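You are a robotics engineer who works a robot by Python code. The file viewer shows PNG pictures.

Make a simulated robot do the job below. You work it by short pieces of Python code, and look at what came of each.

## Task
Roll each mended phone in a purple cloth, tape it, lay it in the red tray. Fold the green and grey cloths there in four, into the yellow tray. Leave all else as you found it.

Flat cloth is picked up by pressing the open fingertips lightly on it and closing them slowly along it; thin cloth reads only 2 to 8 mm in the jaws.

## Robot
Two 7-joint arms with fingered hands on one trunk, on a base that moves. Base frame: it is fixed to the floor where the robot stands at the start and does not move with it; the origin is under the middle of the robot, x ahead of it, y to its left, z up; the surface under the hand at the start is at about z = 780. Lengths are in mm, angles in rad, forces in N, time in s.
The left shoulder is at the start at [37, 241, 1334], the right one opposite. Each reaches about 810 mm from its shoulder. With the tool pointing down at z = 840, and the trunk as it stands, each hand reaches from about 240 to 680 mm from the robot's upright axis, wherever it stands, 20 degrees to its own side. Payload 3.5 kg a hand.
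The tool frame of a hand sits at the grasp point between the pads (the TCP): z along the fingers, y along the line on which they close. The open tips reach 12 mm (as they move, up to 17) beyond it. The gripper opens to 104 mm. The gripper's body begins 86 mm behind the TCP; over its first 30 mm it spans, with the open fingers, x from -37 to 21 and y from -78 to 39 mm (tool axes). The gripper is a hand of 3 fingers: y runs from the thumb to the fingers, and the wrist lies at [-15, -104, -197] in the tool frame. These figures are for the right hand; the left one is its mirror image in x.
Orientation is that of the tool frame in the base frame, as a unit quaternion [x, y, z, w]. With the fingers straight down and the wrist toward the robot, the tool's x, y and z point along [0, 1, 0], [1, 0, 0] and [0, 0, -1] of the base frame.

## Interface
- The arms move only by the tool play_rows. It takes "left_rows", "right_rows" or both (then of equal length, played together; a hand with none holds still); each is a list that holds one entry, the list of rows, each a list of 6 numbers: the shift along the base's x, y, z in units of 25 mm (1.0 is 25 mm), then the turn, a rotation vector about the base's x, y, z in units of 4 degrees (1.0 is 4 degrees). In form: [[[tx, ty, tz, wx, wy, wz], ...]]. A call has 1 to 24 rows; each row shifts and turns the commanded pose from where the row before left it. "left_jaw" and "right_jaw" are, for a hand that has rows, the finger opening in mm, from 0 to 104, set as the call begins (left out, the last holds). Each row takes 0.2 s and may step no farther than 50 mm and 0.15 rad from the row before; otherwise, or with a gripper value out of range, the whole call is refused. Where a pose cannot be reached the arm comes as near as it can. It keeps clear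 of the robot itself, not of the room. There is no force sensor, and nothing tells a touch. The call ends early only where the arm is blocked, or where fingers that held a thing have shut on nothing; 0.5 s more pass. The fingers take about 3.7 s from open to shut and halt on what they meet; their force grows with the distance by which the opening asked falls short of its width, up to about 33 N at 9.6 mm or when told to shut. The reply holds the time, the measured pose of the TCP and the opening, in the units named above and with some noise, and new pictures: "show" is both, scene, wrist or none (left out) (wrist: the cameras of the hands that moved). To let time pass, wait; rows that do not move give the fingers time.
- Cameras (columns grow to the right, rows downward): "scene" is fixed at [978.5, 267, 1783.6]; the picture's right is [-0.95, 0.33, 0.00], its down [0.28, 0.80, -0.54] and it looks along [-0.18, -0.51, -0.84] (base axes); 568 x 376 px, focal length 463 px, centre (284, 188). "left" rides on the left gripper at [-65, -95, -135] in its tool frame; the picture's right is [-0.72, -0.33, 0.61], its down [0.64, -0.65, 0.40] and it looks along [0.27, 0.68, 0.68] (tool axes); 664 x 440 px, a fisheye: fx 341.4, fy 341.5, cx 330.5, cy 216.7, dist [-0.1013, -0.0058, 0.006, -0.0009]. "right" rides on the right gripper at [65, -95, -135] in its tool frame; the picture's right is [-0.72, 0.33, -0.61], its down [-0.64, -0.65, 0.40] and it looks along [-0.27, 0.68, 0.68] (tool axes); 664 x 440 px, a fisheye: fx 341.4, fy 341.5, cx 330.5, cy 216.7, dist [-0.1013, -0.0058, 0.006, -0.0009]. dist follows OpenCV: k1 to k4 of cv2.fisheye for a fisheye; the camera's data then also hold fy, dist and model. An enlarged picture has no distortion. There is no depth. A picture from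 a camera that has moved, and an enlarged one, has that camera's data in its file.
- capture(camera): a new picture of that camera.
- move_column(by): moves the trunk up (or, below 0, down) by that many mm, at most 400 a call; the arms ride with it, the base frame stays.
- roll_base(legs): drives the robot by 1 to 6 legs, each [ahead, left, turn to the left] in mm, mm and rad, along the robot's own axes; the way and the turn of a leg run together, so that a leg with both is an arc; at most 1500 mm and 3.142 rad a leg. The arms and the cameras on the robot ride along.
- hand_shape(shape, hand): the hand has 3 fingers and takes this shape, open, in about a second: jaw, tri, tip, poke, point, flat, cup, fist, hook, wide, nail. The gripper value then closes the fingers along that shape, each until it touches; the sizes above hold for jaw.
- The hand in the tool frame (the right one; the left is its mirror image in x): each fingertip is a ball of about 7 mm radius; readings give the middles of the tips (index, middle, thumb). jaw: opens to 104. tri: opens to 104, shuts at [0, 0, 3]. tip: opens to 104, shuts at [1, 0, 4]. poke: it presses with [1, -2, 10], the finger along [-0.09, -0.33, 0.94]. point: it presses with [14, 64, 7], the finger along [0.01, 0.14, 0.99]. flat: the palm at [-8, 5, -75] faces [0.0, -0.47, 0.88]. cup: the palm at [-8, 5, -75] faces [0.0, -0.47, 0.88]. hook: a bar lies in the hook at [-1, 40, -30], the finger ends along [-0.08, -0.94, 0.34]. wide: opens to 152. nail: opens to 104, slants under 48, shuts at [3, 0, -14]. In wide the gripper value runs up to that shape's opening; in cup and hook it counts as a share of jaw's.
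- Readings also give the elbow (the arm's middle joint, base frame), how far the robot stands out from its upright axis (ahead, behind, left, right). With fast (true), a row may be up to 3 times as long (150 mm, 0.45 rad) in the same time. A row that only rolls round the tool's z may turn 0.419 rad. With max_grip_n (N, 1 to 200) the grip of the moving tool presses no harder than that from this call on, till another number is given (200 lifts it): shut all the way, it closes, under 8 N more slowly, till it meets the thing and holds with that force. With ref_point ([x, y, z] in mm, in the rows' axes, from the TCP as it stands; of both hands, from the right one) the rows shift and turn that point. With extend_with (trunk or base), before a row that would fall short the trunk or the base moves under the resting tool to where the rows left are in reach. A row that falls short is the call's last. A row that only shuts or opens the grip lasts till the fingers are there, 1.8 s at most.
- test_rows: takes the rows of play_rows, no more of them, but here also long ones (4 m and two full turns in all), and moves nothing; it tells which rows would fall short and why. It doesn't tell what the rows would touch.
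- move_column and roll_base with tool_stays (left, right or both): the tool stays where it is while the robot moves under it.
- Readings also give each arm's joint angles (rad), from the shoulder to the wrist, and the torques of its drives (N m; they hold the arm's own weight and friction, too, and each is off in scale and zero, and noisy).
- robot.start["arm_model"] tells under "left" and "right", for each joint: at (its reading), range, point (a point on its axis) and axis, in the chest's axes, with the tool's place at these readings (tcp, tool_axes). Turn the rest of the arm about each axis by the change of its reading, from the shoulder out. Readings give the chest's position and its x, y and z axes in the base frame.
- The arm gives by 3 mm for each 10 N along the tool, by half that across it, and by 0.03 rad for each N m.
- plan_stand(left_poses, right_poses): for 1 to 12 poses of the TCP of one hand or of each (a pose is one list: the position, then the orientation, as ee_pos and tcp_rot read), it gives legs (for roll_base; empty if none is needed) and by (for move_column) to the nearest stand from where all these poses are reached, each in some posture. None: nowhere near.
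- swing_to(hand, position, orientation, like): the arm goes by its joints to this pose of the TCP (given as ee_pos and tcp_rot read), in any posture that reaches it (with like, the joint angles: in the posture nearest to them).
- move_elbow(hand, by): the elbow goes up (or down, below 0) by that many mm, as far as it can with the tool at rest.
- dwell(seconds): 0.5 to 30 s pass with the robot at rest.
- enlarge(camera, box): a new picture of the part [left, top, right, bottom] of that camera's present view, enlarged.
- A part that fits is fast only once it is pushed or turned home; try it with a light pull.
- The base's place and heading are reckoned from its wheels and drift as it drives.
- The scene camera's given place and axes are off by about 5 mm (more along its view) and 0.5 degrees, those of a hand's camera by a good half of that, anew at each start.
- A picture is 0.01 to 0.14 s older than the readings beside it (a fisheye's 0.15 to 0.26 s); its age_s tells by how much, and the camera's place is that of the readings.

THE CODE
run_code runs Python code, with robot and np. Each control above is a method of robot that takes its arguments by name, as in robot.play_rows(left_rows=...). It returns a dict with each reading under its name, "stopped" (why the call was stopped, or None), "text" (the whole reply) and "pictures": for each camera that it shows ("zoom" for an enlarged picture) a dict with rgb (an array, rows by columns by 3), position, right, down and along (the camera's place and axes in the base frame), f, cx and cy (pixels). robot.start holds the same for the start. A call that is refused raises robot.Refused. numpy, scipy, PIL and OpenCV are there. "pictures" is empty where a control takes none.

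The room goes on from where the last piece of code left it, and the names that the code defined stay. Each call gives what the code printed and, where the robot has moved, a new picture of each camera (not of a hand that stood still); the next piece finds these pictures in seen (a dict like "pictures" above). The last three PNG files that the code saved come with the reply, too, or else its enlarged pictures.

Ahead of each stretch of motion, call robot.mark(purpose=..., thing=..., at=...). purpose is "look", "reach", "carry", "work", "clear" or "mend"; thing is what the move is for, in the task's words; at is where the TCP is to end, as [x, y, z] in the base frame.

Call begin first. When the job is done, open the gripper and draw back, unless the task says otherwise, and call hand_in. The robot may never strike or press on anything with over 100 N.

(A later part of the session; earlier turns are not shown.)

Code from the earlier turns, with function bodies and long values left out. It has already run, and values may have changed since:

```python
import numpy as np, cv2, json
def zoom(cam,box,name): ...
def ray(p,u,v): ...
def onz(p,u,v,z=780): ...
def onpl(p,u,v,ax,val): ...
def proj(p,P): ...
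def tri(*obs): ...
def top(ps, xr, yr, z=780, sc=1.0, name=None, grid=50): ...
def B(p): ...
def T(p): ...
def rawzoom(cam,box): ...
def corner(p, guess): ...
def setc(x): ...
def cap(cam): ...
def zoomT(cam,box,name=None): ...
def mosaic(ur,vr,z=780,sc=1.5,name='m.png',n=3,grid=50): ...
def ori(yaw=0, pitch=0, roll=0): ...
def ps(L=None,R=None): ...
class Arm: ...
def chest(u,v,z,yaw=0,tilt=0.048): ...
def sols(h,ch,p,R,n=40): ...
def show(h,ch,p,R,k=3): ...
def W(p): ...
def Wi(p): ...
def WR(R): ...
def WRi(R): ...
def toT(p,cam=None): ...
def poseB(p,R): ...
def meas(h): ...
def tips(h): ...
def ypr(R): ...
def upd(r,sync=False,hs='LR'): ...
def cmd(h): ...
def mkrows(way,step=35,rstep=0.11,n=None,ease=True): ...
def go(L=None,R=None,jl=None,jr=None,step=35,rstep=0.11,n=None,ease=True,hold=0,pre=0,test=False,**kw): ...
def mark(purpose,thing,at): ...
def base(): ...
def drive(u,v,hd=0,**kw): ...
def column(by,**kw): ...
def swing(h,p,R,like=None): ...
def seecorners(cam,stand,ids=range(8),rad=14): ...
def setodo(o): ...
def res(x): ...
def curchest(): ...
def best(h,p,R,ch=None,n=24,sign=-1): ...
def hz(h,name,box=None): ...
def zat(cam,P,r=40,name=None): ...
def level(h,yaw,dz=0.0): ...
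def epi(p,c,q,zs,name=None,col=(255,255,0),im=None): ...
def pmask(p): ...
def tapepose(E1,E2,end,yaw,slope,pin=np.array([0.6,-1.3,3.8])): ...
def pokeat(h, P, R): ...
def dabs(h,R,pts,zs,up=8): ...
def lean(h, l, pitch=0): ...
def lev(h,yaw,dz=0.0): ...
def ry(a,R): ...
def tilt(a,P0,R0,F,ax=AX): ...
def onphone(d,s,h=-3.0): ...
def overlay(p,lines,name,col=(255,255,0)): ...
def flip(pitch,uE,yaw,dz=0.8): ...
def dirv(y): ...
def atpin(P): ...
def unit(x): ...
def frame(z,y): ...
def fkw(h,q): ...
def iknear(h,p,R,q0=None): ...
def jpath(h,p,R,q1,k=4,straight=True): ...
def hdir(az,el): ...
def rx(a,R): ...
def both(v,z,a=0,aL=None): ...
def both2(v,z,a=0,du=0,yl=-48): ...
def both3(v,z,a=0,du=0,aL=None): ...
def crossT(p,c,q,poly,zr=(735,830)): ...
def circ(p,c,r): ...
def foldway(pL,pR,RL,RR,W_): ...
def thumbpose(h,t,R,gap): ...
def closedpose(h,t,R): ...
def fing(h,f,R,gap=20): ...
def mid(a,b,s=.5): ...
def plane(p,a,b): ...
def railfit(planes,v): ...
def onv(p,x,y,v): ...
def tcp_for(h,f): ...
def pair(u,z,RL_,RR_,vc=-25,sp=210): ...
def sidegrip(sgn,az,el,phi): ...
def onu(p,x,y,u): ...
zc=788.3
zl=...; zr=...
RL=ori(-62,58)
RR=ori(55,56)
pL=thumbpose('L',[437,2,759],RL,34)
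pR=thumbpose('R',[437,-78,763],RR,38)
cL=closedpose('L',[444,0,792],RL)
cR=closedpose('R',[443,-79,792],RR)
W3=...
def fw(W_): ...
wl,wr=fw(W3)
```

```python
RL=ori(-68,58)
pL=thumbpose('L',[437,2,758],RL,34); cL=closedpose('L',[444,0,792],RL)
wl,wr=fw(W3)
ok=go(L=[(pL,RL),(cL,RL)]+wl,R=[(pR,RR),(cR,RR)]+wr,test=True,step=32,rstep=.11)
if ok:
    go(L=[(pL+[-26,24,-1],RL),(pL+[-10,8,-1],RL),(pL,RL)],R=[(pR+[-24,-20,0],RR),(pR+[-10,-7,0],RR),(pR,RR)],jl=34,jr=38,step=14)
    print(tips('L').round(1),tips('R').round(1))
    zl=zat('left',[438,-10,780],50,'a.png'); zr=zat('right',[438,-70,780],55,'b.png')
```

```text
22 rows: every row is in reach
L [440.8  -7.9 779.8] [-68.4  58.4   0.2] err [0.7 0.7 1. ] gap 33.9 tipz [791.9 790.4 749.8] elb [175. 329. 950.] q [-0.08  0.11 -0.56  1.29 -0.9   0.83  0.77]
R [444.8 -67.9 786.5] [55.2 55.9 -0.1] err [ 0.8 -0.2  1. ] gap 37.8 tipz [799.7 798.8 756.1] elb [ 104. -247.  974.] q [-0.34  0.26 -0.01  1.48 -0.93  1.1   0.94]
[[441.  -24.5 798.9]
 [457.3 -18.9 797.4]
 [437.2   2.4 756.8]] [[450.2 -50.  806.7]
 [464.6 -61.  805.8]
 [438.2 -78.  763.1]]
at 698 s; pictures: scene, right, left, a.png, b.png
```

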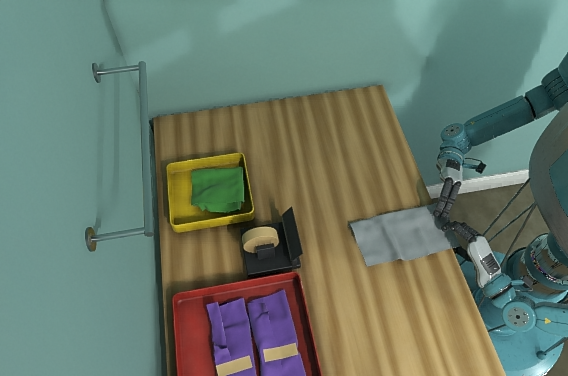

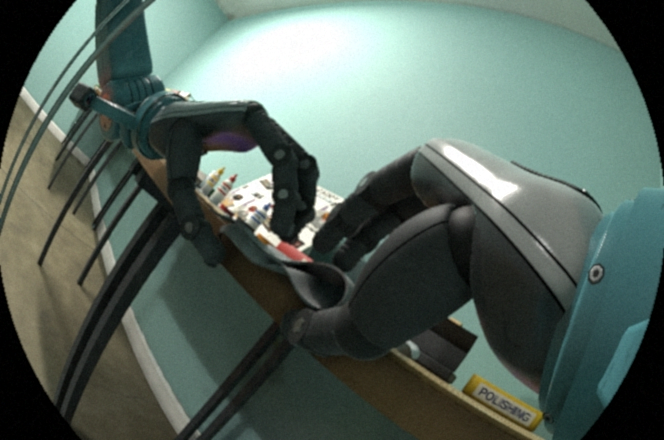

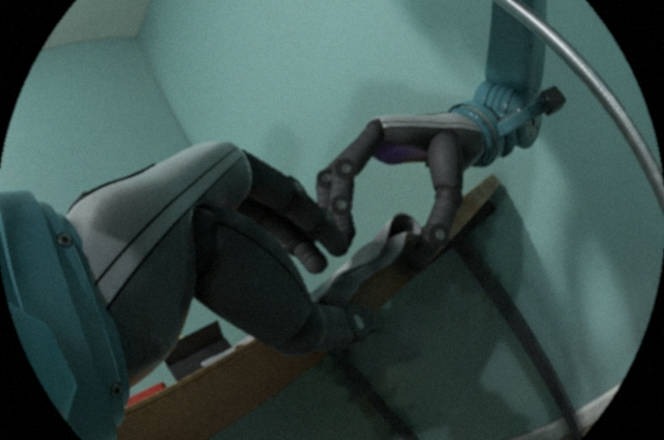

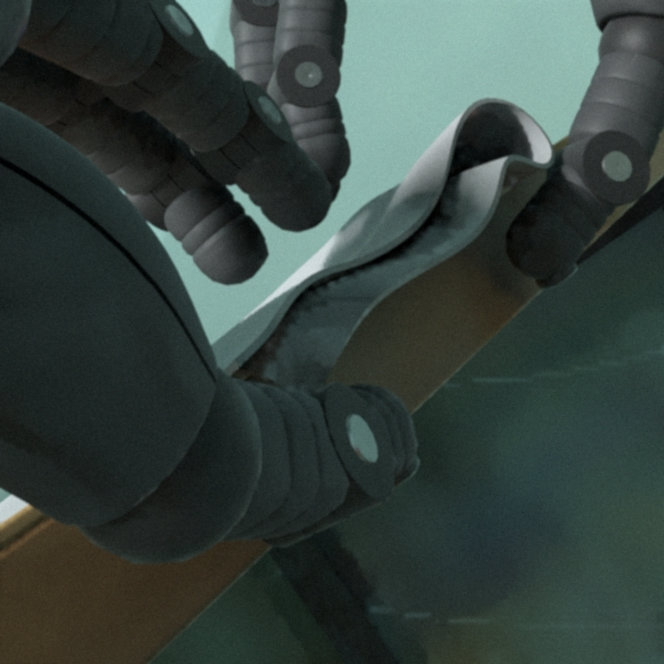

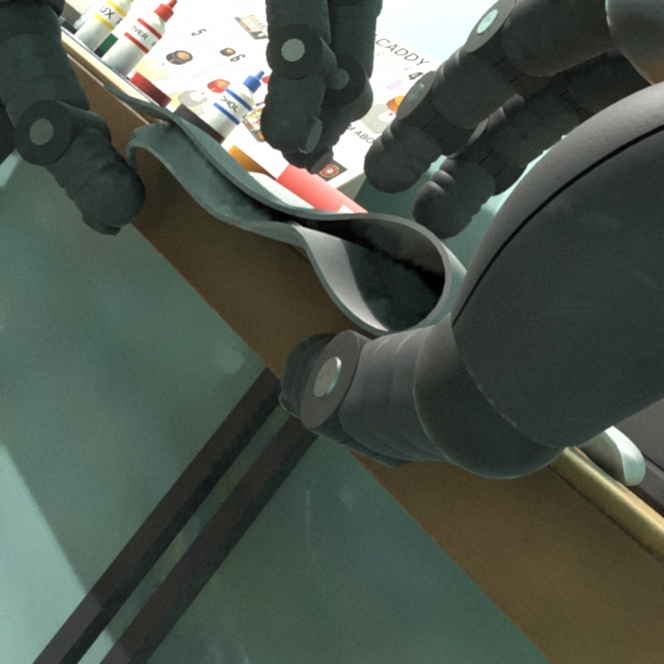

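```python
zr=zat('right',[435,5,768],26,'b.png'); zl=zat('left',[435,5,768],26,'a.png'); zs=zat('scene',[436,0,775],35,'c.png')
```

```text
at 698 s; pictures: b.png, a.png, c.png
```

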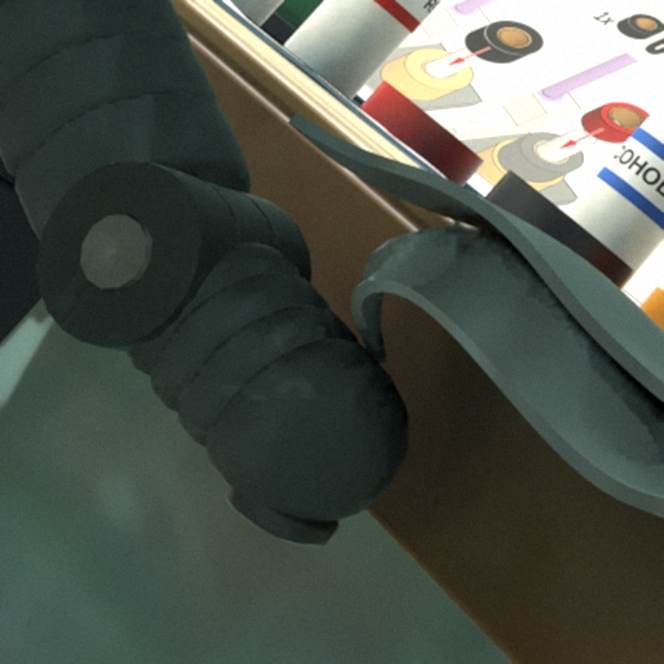

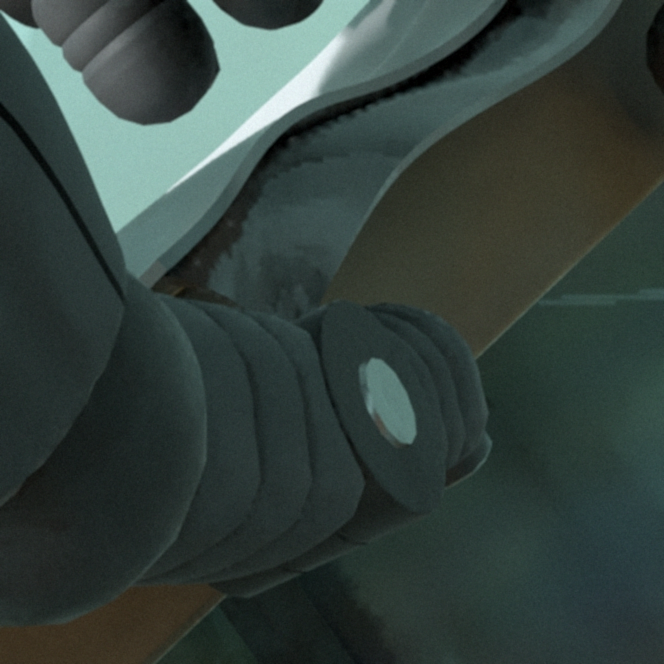

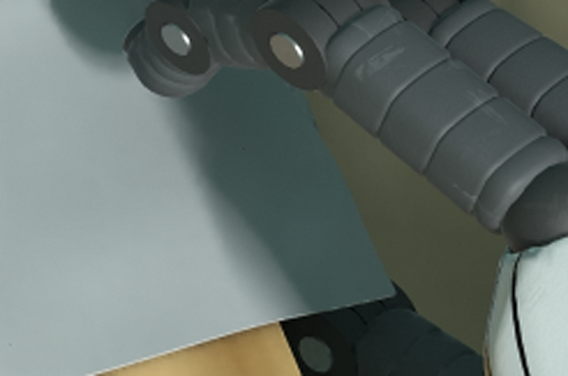

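```python
mark('mend','grey cloth',pL+[0,0,-5])
go(L=[(pL+[1.5,-4,-4.5],RL)],n=3,jl=43)
print(tips('L').round(1))
zr=zat('right',[435,5,765],30,'b.png'); zl=zat('left',[435,5,765],30,'a.png')
```

```text
L [442.1 -11.8 775.3] [-68.3  58.3   0.3] err [0.6 0.9 1. ] gap 42.0 tipz [789.7 789.9 741.8] elb [179. 324. 949.] q [-0.07  0.09 -0.55  1.25 -0.9   0.84  0.75]
[[443.1 -30.4 796.7]
 [458.6 -23.6 796.9]
 [437.7  -0.1 748.8]]
at 699 s; pictures: scene, left, b.png, a.png
```

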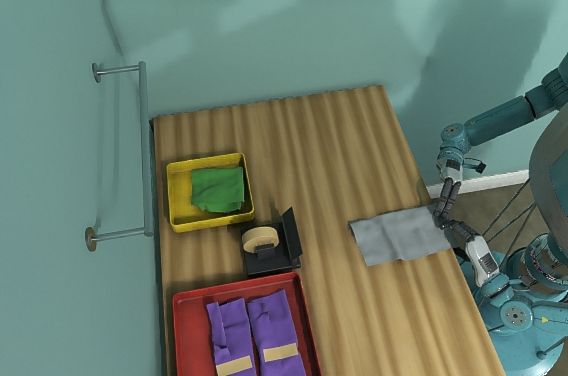

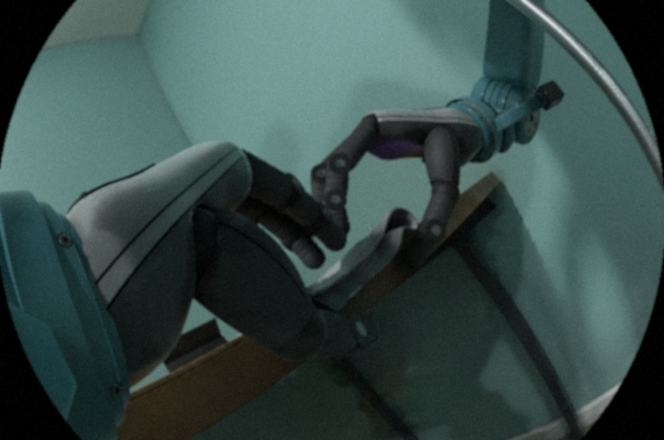

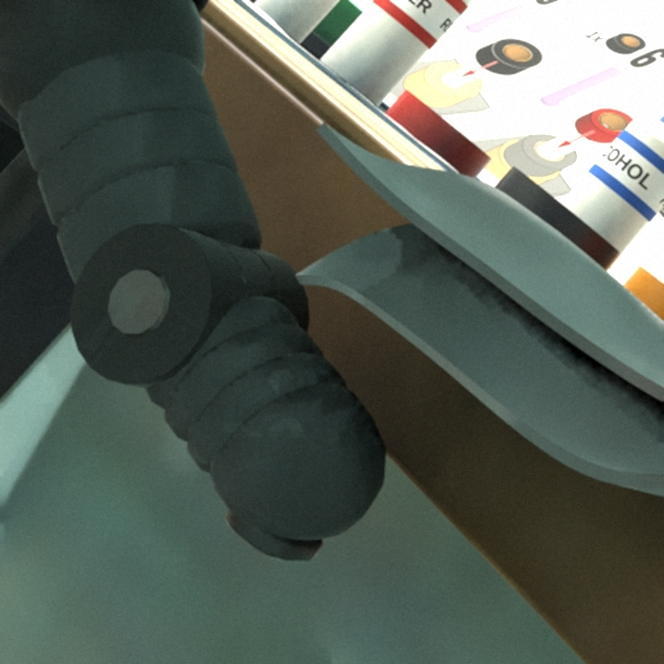

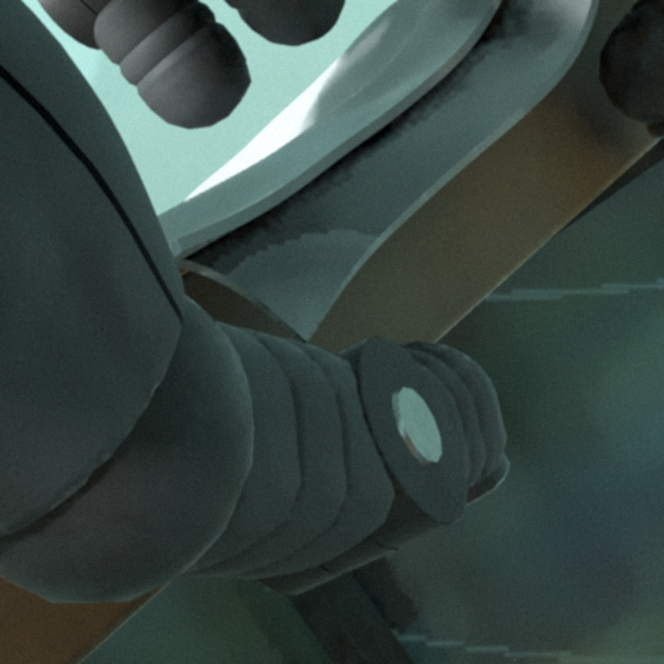

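```python
pl,_=cmd('L'); pr,_=cmd('R')
cL=closedpose('L',[444,0,792],RL); cR=closedpose('R',[443,-79,792],RR)
mark('reach','grey cloth',cL)
go(L=[(pl+[3,0,2],RL),(pl+[2.5,1,15],RL)],R=[(pr,RR),(pr+[0,-1,4],RR)],n=3)
go(L=[(np.r_[cL[0]-1,cL[1]-5,cL[2]],RL),(cL,RL)],R=[(np.r_[cR[0]-1,cR[1]+5,cR[2]],RR),(cR,RR)],n=7,jl=0,jr=0,hold=3,max_grip_n=15)
print(tips('L').round(1),tips('R').round(1))
zl=zat('left',[438,-20,790],55,'a.png'); zr=zat('right',[438,-50,790],55,'b.png'); zs=zat('scene',[445,-35,785],75,'c.png')
```

```text
L [444.1 -11.1 790.3] [-68.3  58.3   0.3] err [0.1 0.6 1. ] gap 42.0 tipz [804.7 804.9 756.8] elb [175. 332. 950.] q [-0.08  0.12 -0.57  1.34 -0.91  0.79  0.81]
R [444.6 -68.7 790.8] [55.2 55.9 -0.1] err [0.6 0.1 1.3] gap 37.8 tipz [804.  803.1 760.4] elb [ 102. -249.  976.] q [-0.35  0.27 -0.01  1.5  -0.93  1.09  0.95]
L [443.2   0.6 798. ] [-68.4  58.4   0.2] err [0.2 0.5 1.2] gap 0.0 tipz [791.3 789.8 780.1] elb [170. 345. 952.] q [-0.09  0.16 -0.57  1.4  -0.91  0.78  0.84]
R [442.6 -79.5 798.1] [55.2 56.  -0. ] err [0.8 0.2 1.2] gap 0.0 tipz [793.1 790.  783.3] elb [  97. -252.  979.] q [-0.37  0.28  0.02  1.53 -0.93  1.11  0.98]
[[439.4  -6.3 798.3]
 [455.5   1.5 796.8]
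 [441.2   3.1 787.1]] [[440.9 -71.4 800.1]
 [455.5 -81.9 797. ]
 [442.2 -79.9 790.3]]
at 703 s; pictures: scene, right, left, a.png, b.png, c.png
```

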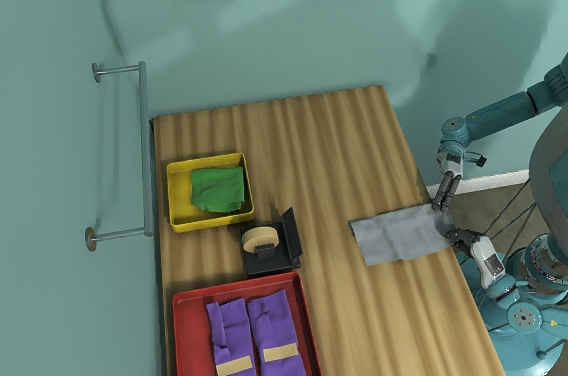

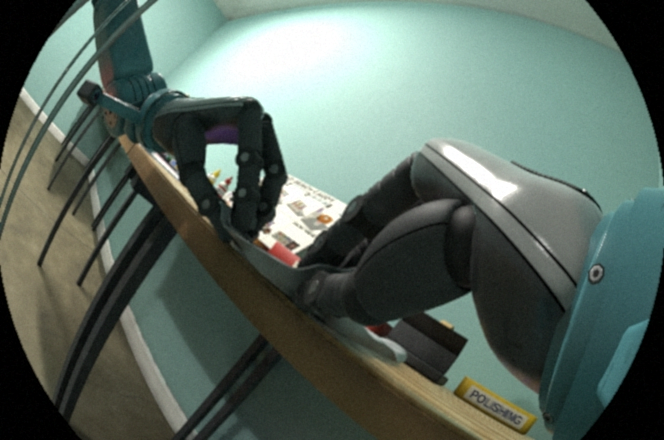

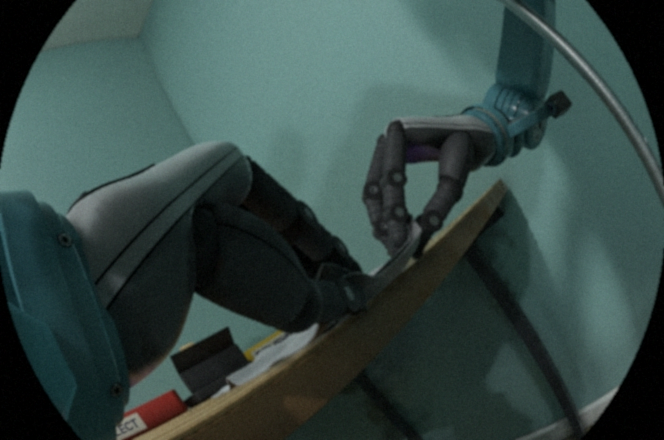

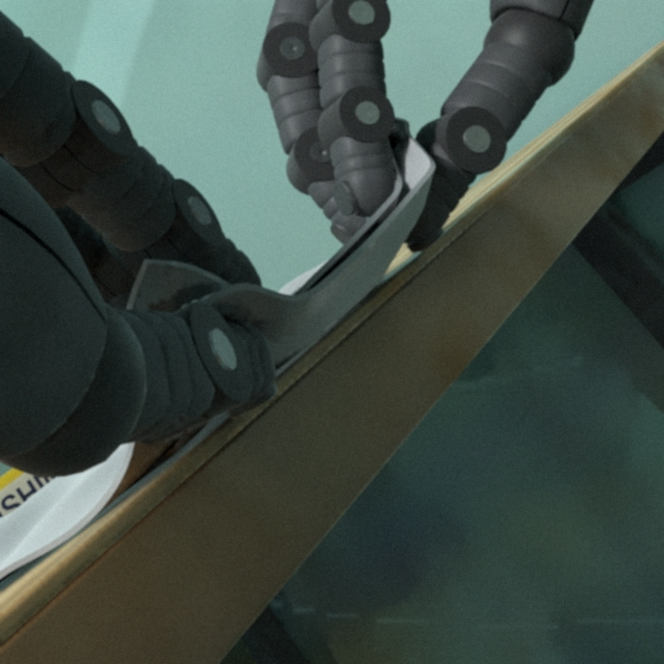

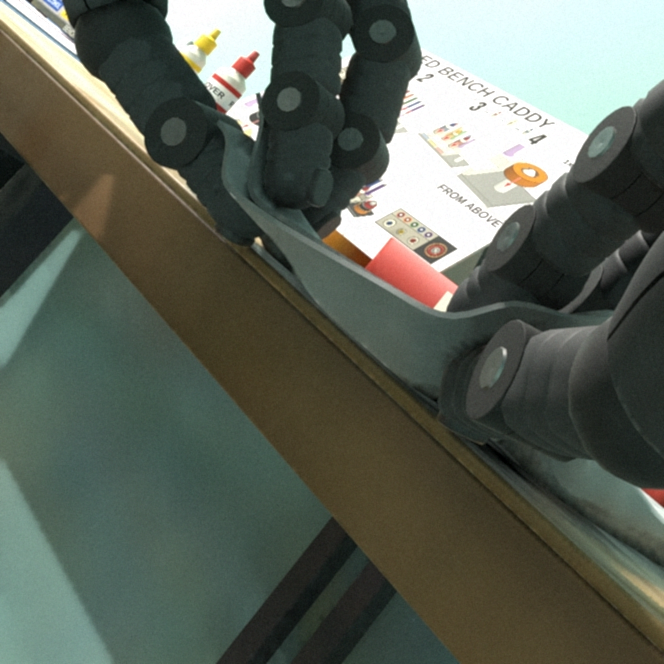

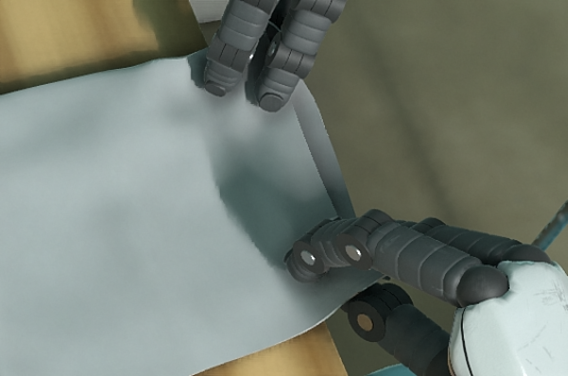

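```python
W3=[(-6,35,15,0),(-18,90,38,0),(-27,128,52,0),(-33,108,54,0),(-35,86,56,0)]
wl,wr=fw(W3)
if go(L=wl,R=wr,test=True,step=18,rstep=.09):
    mark('work','grey cloth',wr[-1][0])
    go(L=wl,R=wr,step=18,rstep=.09)
    ps_=mosaic((350,690),(-170,130),783,2.5,'m.png',grid=50); zl=zat('left',[450,-20,820],90,'a.png'); zr=zat('right',[450,-70,820],90,'b.png')
```

```text
14 rows: every row is in reach
L [408.9   0.9 883.9] [-31.2  18.1 -53.8] err [0.9 0.8 1.1] gap 0.0 tipz [880.2 866.3 873. ] elb [ 330.  475. 1031.] q [ 0.62  0.67 -1.55  1.99 -0.63 -0.16  2.13]
R [407.7 -79.1 884.3] [27.9 11.6 44.1] err [0.9 0.5 1.4] gap 0.0 tipz [878.  865.9 872.9] elb [ 157. -427. 1098.] q [-0.35  1.05 -0.35  2.17 -1.33  0.43  2.7 ]
at 707 s; pictures: scene, right, left, m.png, a.png, b.png
```

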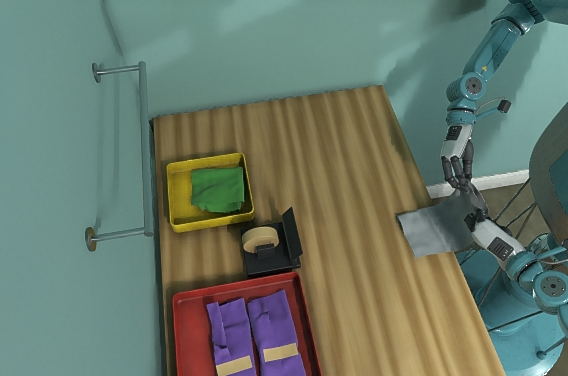

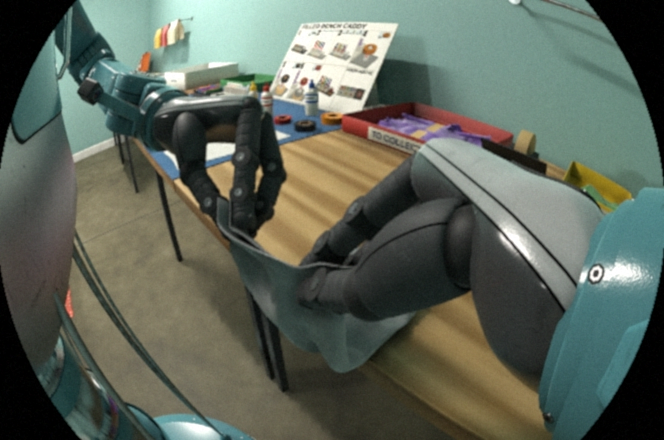

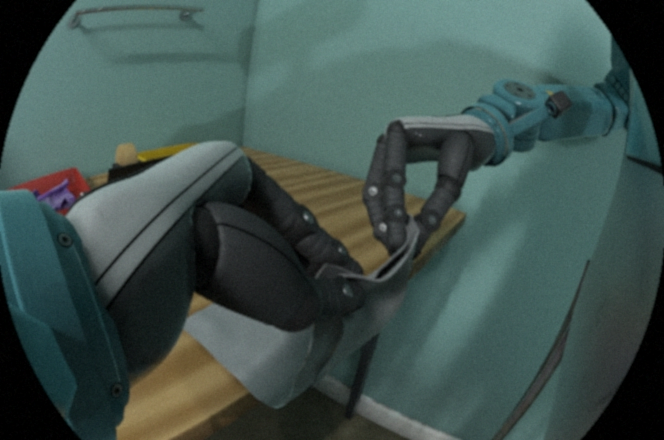

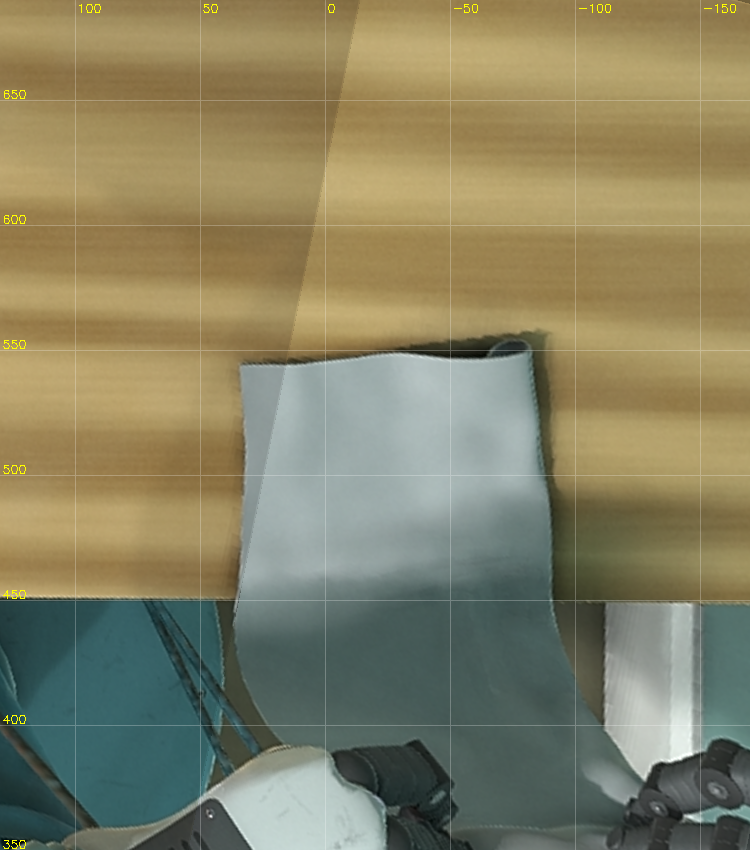

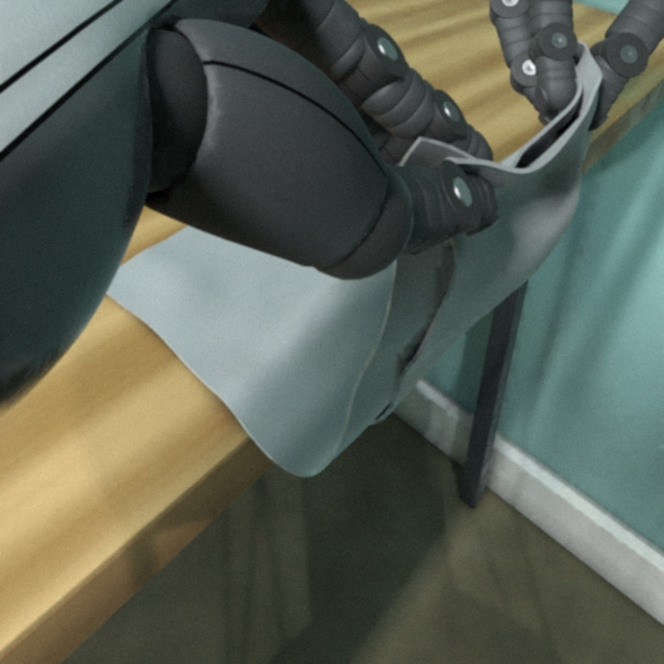

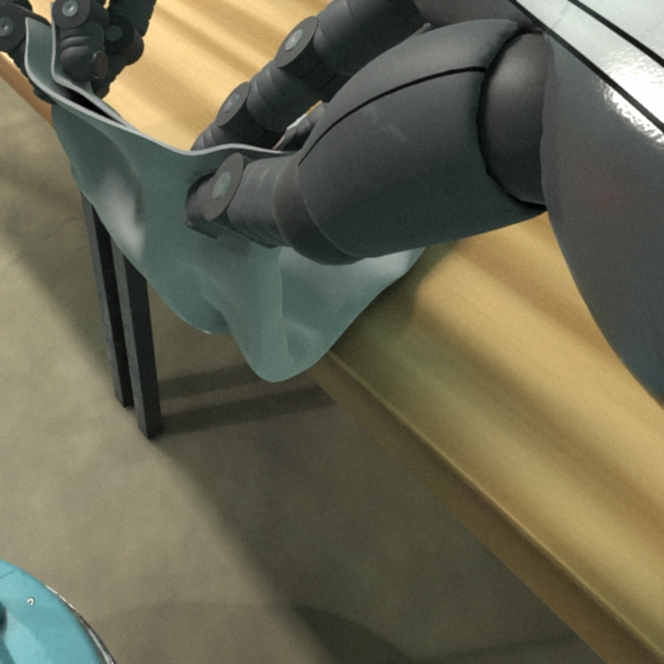

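```python
A=[(-15,87,63,2,1),(35,74,74,6,4),(67,45,87,10,7),(78,20,97,14,8),(83,14,101,14,8)]
wl=[(cL+[a,e,b],rx(d,ry(c,RL))) for a,b,c,d,e in A]; wr=[(cR+[a+2,e,b],rx(-d*0.8,ry(c,RR))) for a,b,c,d,e in A]
pl,Rl=wl[-1]; pr,Rr=wr[-1]
w2l=[(pl+[14,6,1],Rl),(pl+[32,22,8],ry(-4,Rl)),(pl+[37,60,41],ry(-19,Rl))]
w2r=[(pr+[14,-6,1],Rr),(pr+[32,-22,8],ry(-4,Rr)),(pr+[27,-50,41],ry(-24,Rr))]
ok=go(L=wl+w2l,R=wr+w2r,test=True,step=16,rstep=.08)
if ok:
    go(L=wl,R=wr,step=16,rstep=.08)
    ps_=mosaic((370,650),(-150,110),790,2.8,'m.png',grid=50); zl=zat('left',[490,-20,800],70,'a.png'); zr=zat('right',[490,-60,800],70,'b.png')
```

```text
20 rows: every row is in reach
L [526.5   9.  812.8] [-26.1 -27.5 -63.3] err [0.5 0.9 2. ] gap 0.0 tipz [807.7 796.2 809.6] elb [ 469.  378. 1125.] q [ 1.27  0.3  -2.17  1.33  0.12  0.25  2.72]
R [527.5 -71.4 812.2] [ 25.1 -33.3  54.5] err [0.7 0.2 1.3] gap 0.0 tipz [801.9 794.1 806.9] elb [ 423. -355. 1162.] q [ 1.35  0.74 -2.16  1.41 -0.44  0.56  3.02]
at 710 s; pictures: scene, right, left, m.png, a.png, b.png
```

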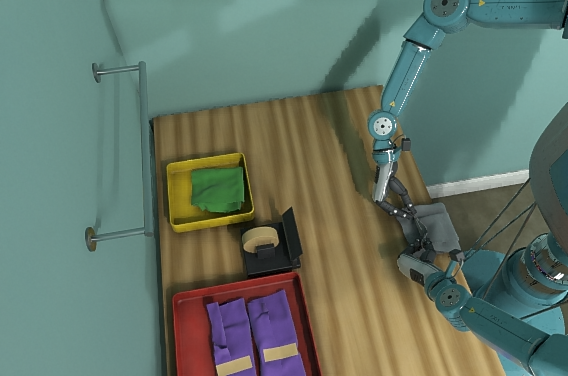

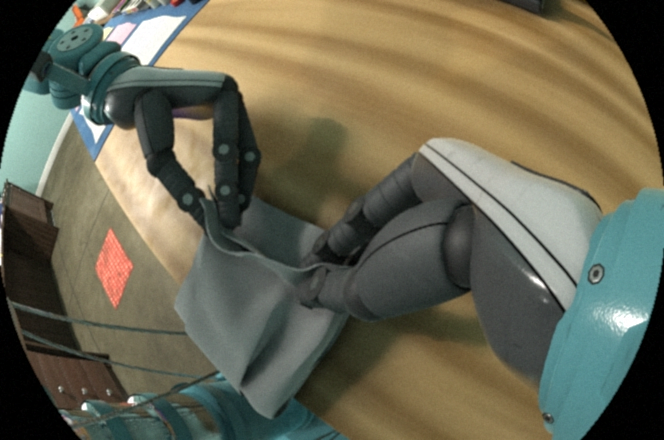

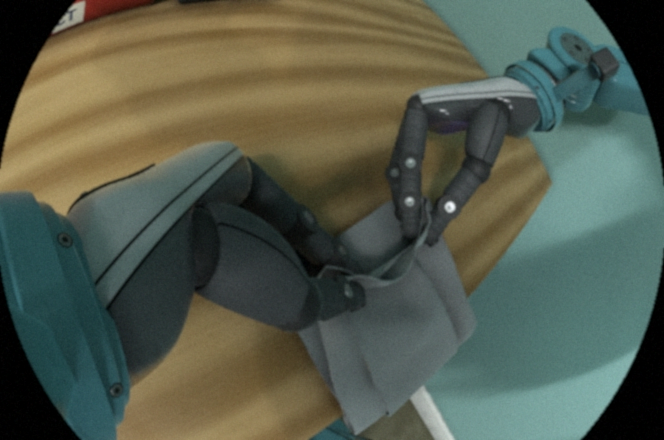

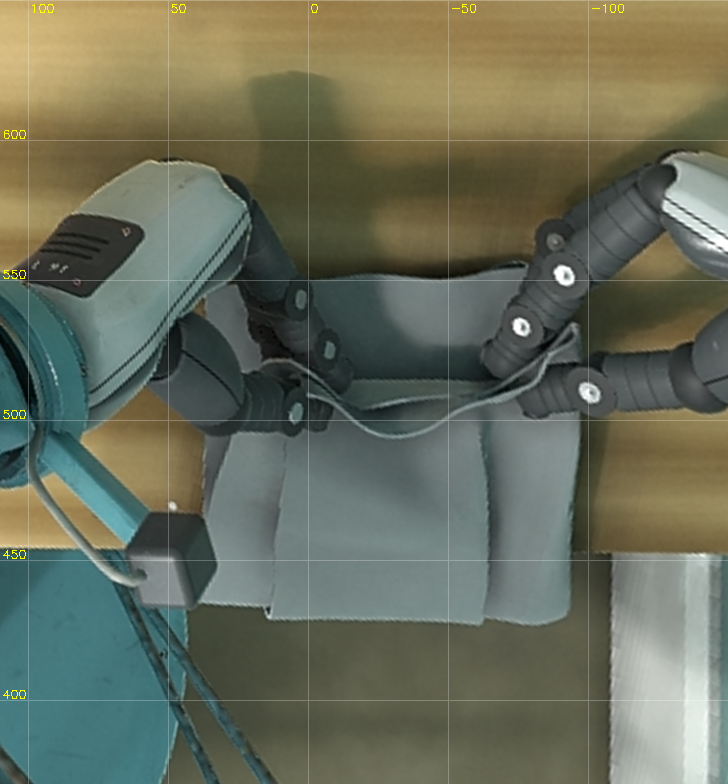

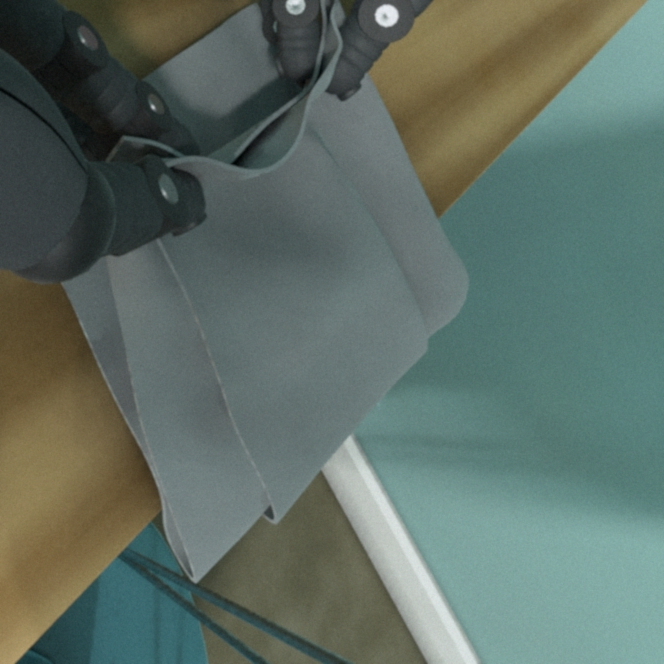

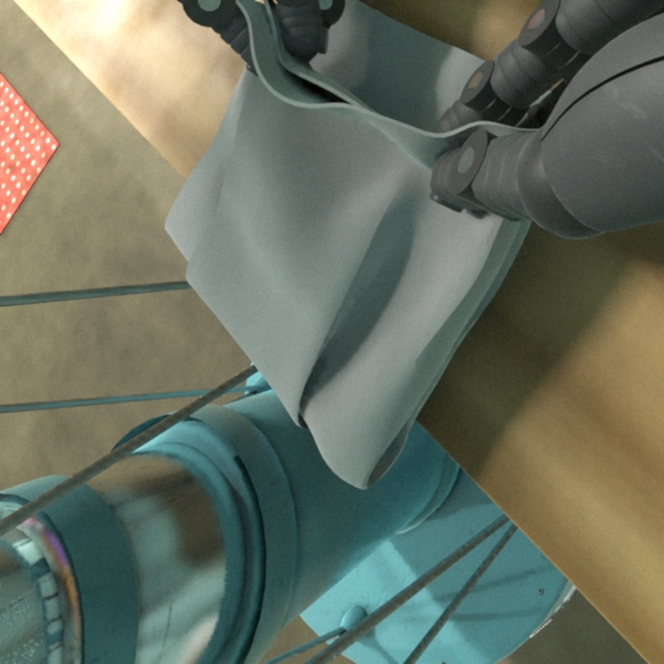

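```python
w1l=[(pl+[10,2.5,0],Rl)]; w1r=[(pr+[10,-2.5,1],Rr)]
w2l=[(pl+[24,6,1],Rl),(pl+[42,20,7],ry(-4,Rl)),(pl+[45,60,41],ry(-19,Rl))]
w2r=[(pr+[24,-6,2],Rr),(pr+[42,-20,8],ry(-4,Rr)),(pr+[35,-50,41],ry(-24,Rr))]
if go(L=w1l+w2l,R=w1r+w2r,test=True,step=12,rstep=.08):
    go(L=w1l,R=w1r,n=3)
    mark('clear','grey cloth',w2r[-1][0])
    go(L=w2l,R=w2r,jl=24,jr=24,pre=4,step=12,rstep=.08)
    ps_=mosaic((370,650),(-150,110),790,2.8,'m.png',grid=50); zl=zat('left',[490,-20,800],70,'a.png'); zr=zat('right',[490,-40,800],70,'b.png')
```

```text
10 rows: every row is in reach
L [535.9  10.5 812.4] [-26.2 -27.4 -63.3] err [-0.1 -0.1  1.6] gap 0.0 tipz [807.3 795.8 809.2] elb [ 470.  374. 1125.] q [ 1.28  0.29 -2.18  1.28  0.12  0.28  2.72]
R [537.5 -72.5 813.4] [ 25.1 -33.2  54.5] err [0.7 1.6 1.5] gap 0.0 tipz [803.1 795.3 807.1] elb [ 425. -350. 1161.] q [ 1.34  0.72 -2.15  1.36 -0.44  0.59  3.01]
L [571.8  68.7 853.2] [-23.4 -10.3 -55.2] err [0.8 0.6 1.4] gap 24.6 tipz [845.1 831.3 848.6] elb [ 451.  447. 1145.] q [ 1.31  0.55 -2.04  1.52  0.01  0.14  2.46]
R [ 562.4 -121.4  853.5] [ 21.2 -11.4  44.5] err [0.6 0.2 1.6] gap 24.3 tipz [844.  832.8 848.2] elb [ 373. -410. 1186.] q [ 1.37  1.   -2.04  1.62 -0.53  0.36  2.73]
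at 715 s; pictures: scene, right, left, m.png, a.png, b.png
```

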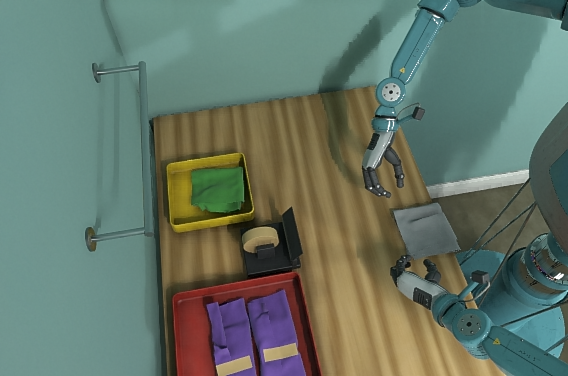

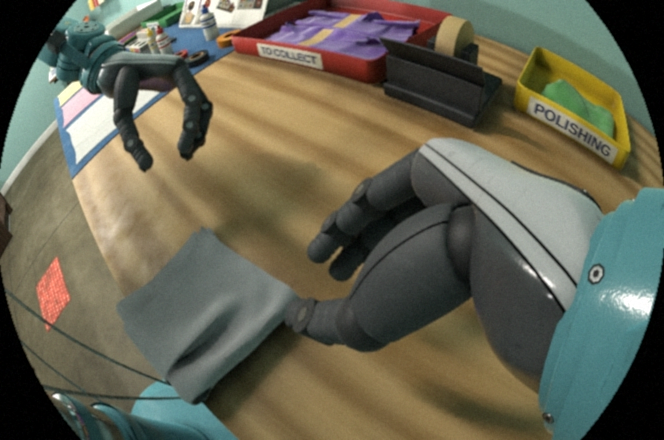

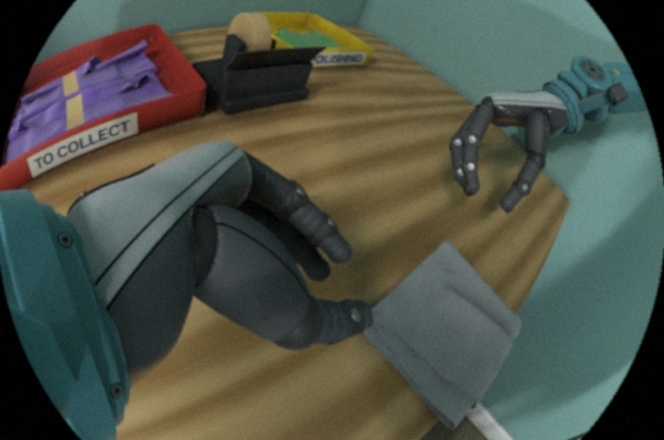

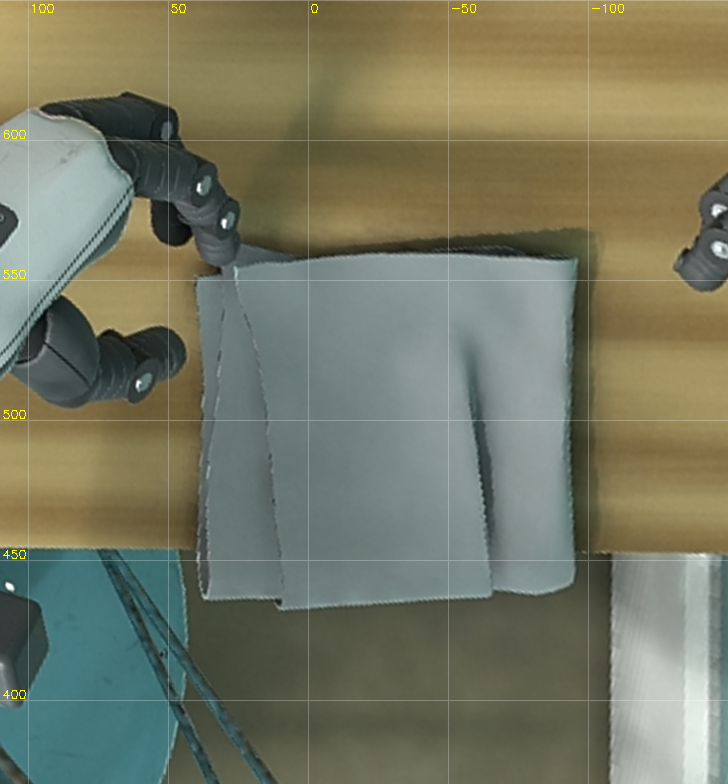

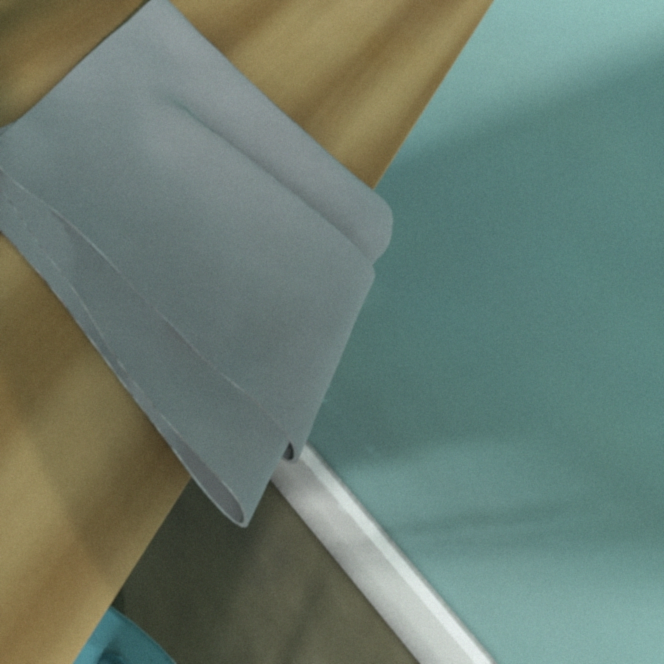

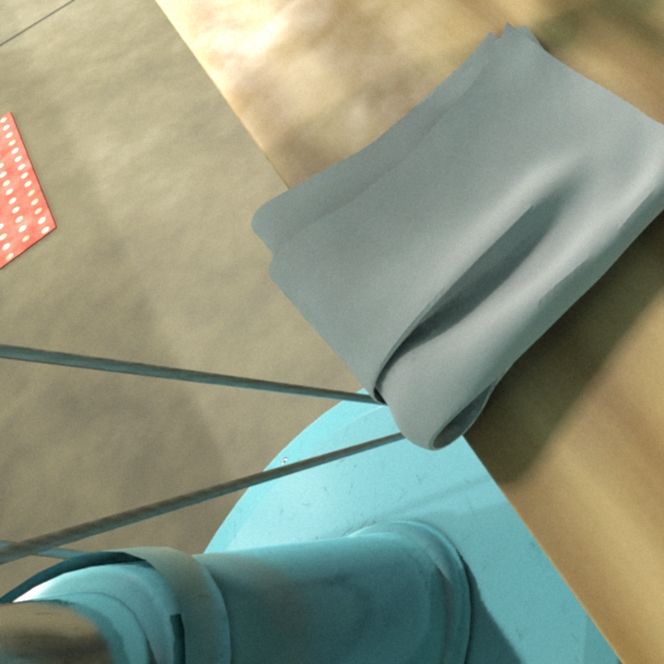

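```python
RG=frame(hdir(42,-26),[0.57,0,0.82])
pR=thumbpose('R',[439,-37,763],RG,42); cR=closedpose('R',[448,-36,793],RG)
wr=[([500,-110,880],ry(45,RG)),([425,-85,840],ry(14,RG)),(pR-[20,14,-3],RG),(pR,RG)]
wl=[([565,120,905],ori(-35,0,-35)),([555,165,970],ori(-45,5,-16)),([560,200,1030],ori(-46,12,-5)),([575,210,1060],ori(-45,15,0))]
lift=[(cR,RG),(cR+[-1,0,14],ry(3,RG)),([470,-40,865],ry(18,RG)),([535,-52,930],ry(28,RG)),([640,-130,1030],ry(20,RG)),([770,-235,1140],ry(10,RG))]
go(L=wl,R=wr+lift,test=True,step=30,rstep=.11)
if go(L=wl,R=wr,test=True,step=26,rstep=.1):
    mark('reach','grey cloth',pR)
    go(L=wl,R=wr,jr=42,step=26,rstep=.1)
    print(tips('R').round(1))
    zr=zat('right',[445,-37,785],50,'b.png'); zs=zat('scene',[470,-30,785],75,'c.png')
```

```text
34 rows: every row is in reach
17 rows: every row is in reach
L [ 575.5  210.9 1061.8] [-45.4  15.1   0.1] err [0.5 0.9 1.8] gap 24.3 tipz [1055.8 1055.9 1046.8] elb [ 362.  547. 1358.] q [ 2.37  0.95 -2.52  2.34  0.61 -0.37  1.25]
R [453.  -38.4 787.9] [-1.3 56.2 38.5] err [0.7 1.  1.5] gap 40.8 tipz [804.5 798.7 755.4] elb [ 290. -329. 1010.] q [ 0.49  0.64 -1.98  1.44 -1.71 -1.47  2.83]
[[467.9 -31.9 811.5]
 [477.  -45.3 805.7]
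 [439.1 -35.8 762.4]]
at 719 s; pictures: scene, right, left, b.png, c.png
```

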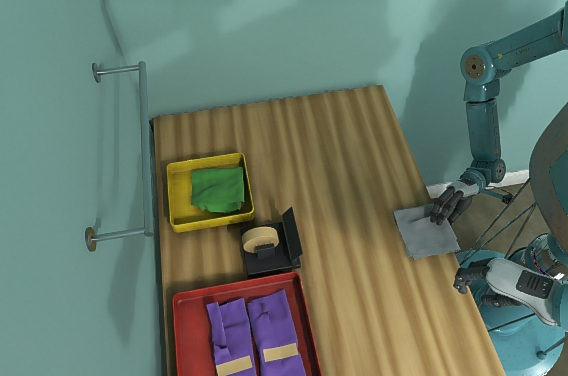

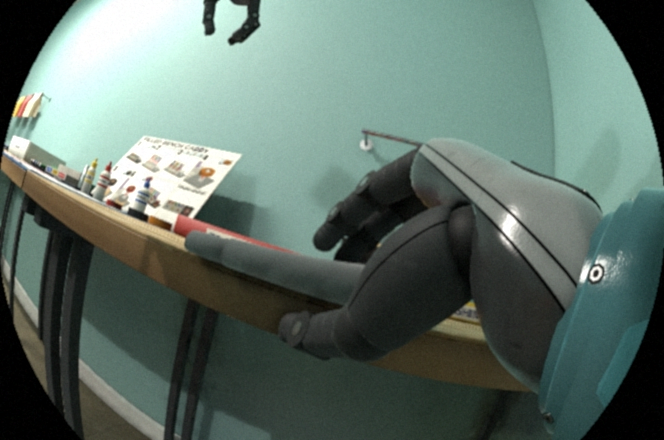

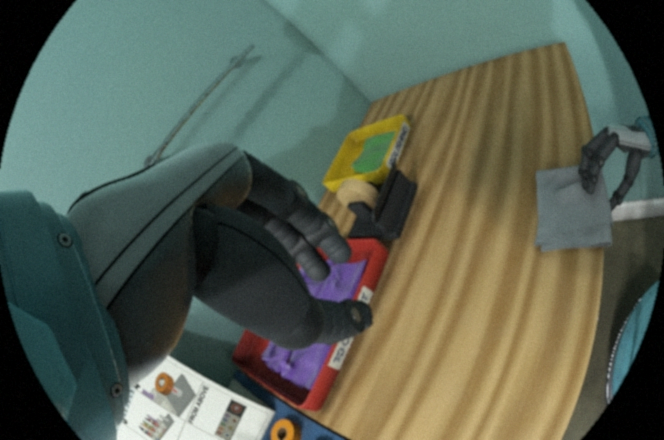

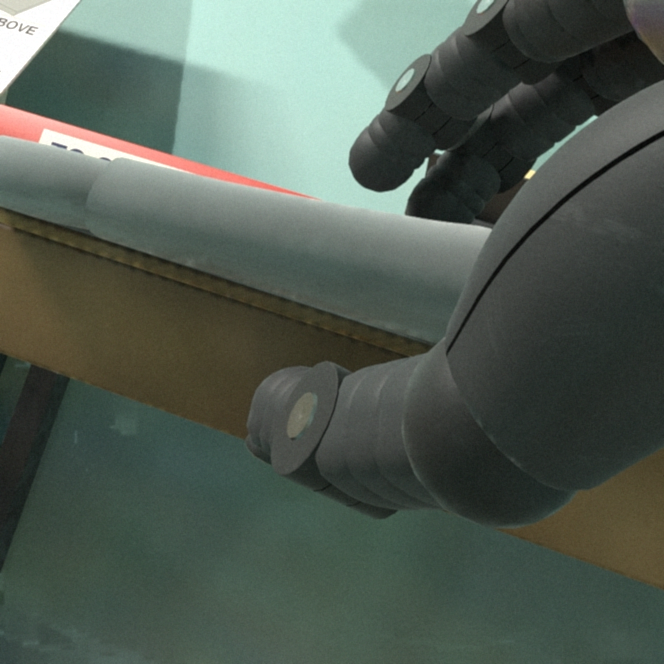

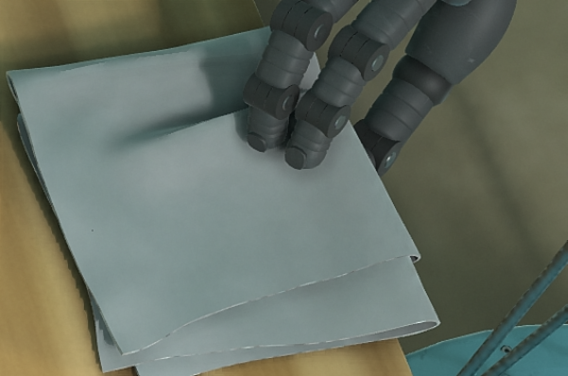

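```python
pr,_=cmd('R'); cR=closedpose('R',[448,-36,794],RG)
go(R=[(pr+[0,0,16],RG)],n=2)
go(R=[(cR,RG)],n=7,jr=0,hold=3,max_grip_n=20,ease=False)
print(tips('R').round(1))
zr=zat('right',[445,-37,790],50,'b.png'); zs=zat('scene',[485,-30,785],75,'c.png')
```

```text
R [453.3 -39.3 804.3] [-1.3 56.1 38.2] err [1.  0.1 1.9] gap 40.8 tipz [820.8 815.2 771.8] elb [ 292. -341. 1019.] q [ 0.51  0.69 -1.97  1.53 -1.71 -1.45  2.78]
R [447.5 -39.3 800. ] [-1.3 56.1 38.2] err [0.4 0.2 2.1] gap 0.0 tipz [792.1 786.5 778.7] elb [ 288. -338. 1016.] q [ 0.5   0.68 -1.98  1.51 -1.72 -1.46  2.79]
[[445.5 -31.7 799.1]
 [454.6 -45.7 793.5]
 [440.2 -36.3 785.7]]
at 724 s; pictures: scene, right, b.png, c.png
```

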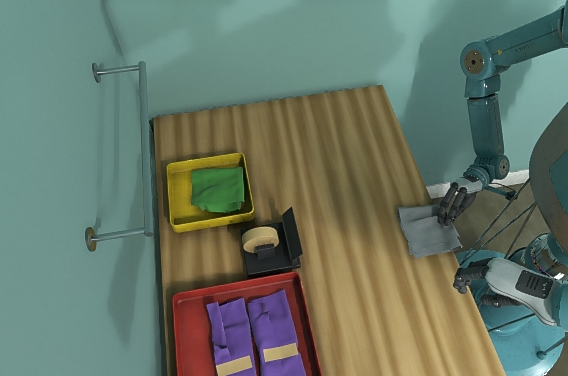

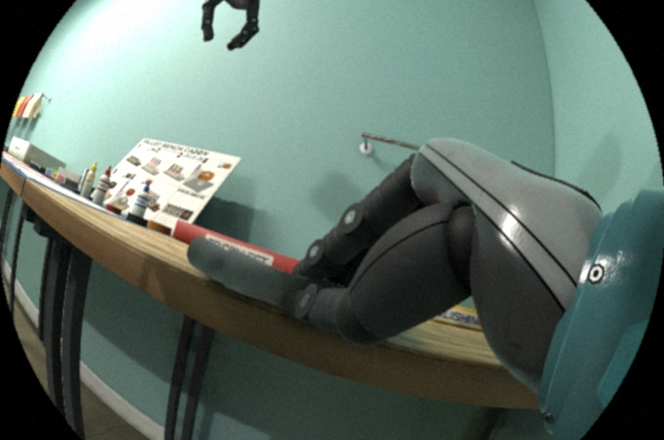

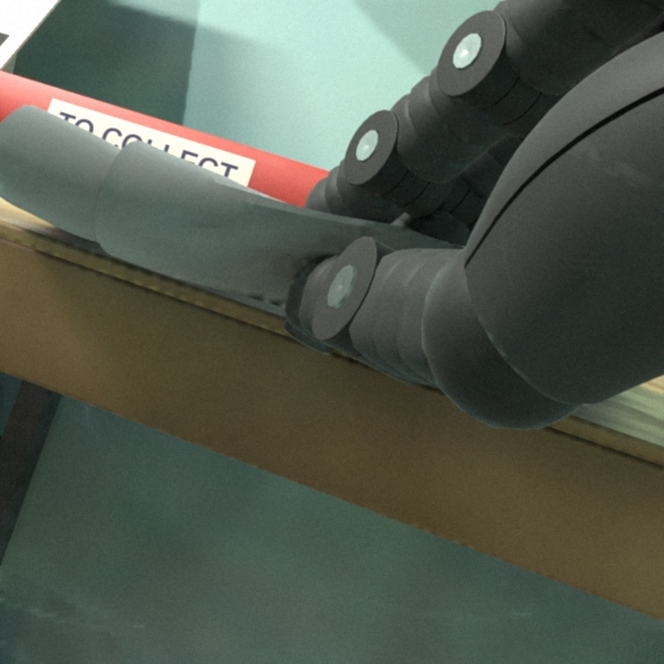

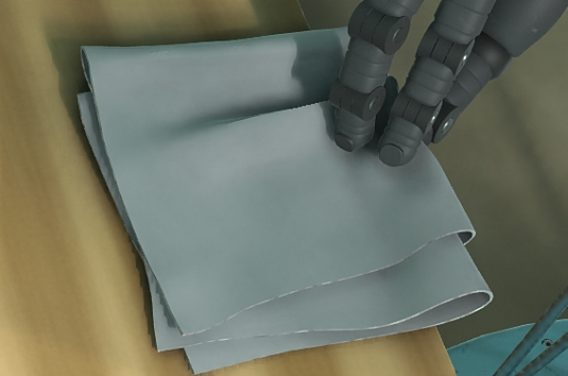

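```python
p0,_=cmd('R')
lift=[(p0+[-2,0,14],ry(3,RG)),([468,-41,865],ry(16,RG)),([530,-52,930],ry(26,RG))]
more=[([640,-130,1030],ry(20,RG)),([770,-232,1140],ry(10,RG))]
if go(R=lift+more,test=True,step=20,rstep=.08):
    mark('carry','grey cloth',[953,-240,836])
    go(R=lift,step=18,rstep=.08)
    zr=zat('right',[540,-40,870],80,'b.png'); zs=zat('scene',[540,-35,860],90,'c.png'); zl=zat('left',[540,-35,860],110,'a.png')
```

```text
28 rows: every row is in reach
R [531.1 -51.1 932.7] [-0.7 30.5 37.6] err [1.1 0.9 2.7] gap 0.0 tipz [925.7 916.3 916. ] elb [ 318. -424. 1137.] q [ 0.94  1.09 -1.87  2.28 -0.94 -0.9   2.47]
at 727 s; pictures: scene, right, b.png, c.png, a.png
```

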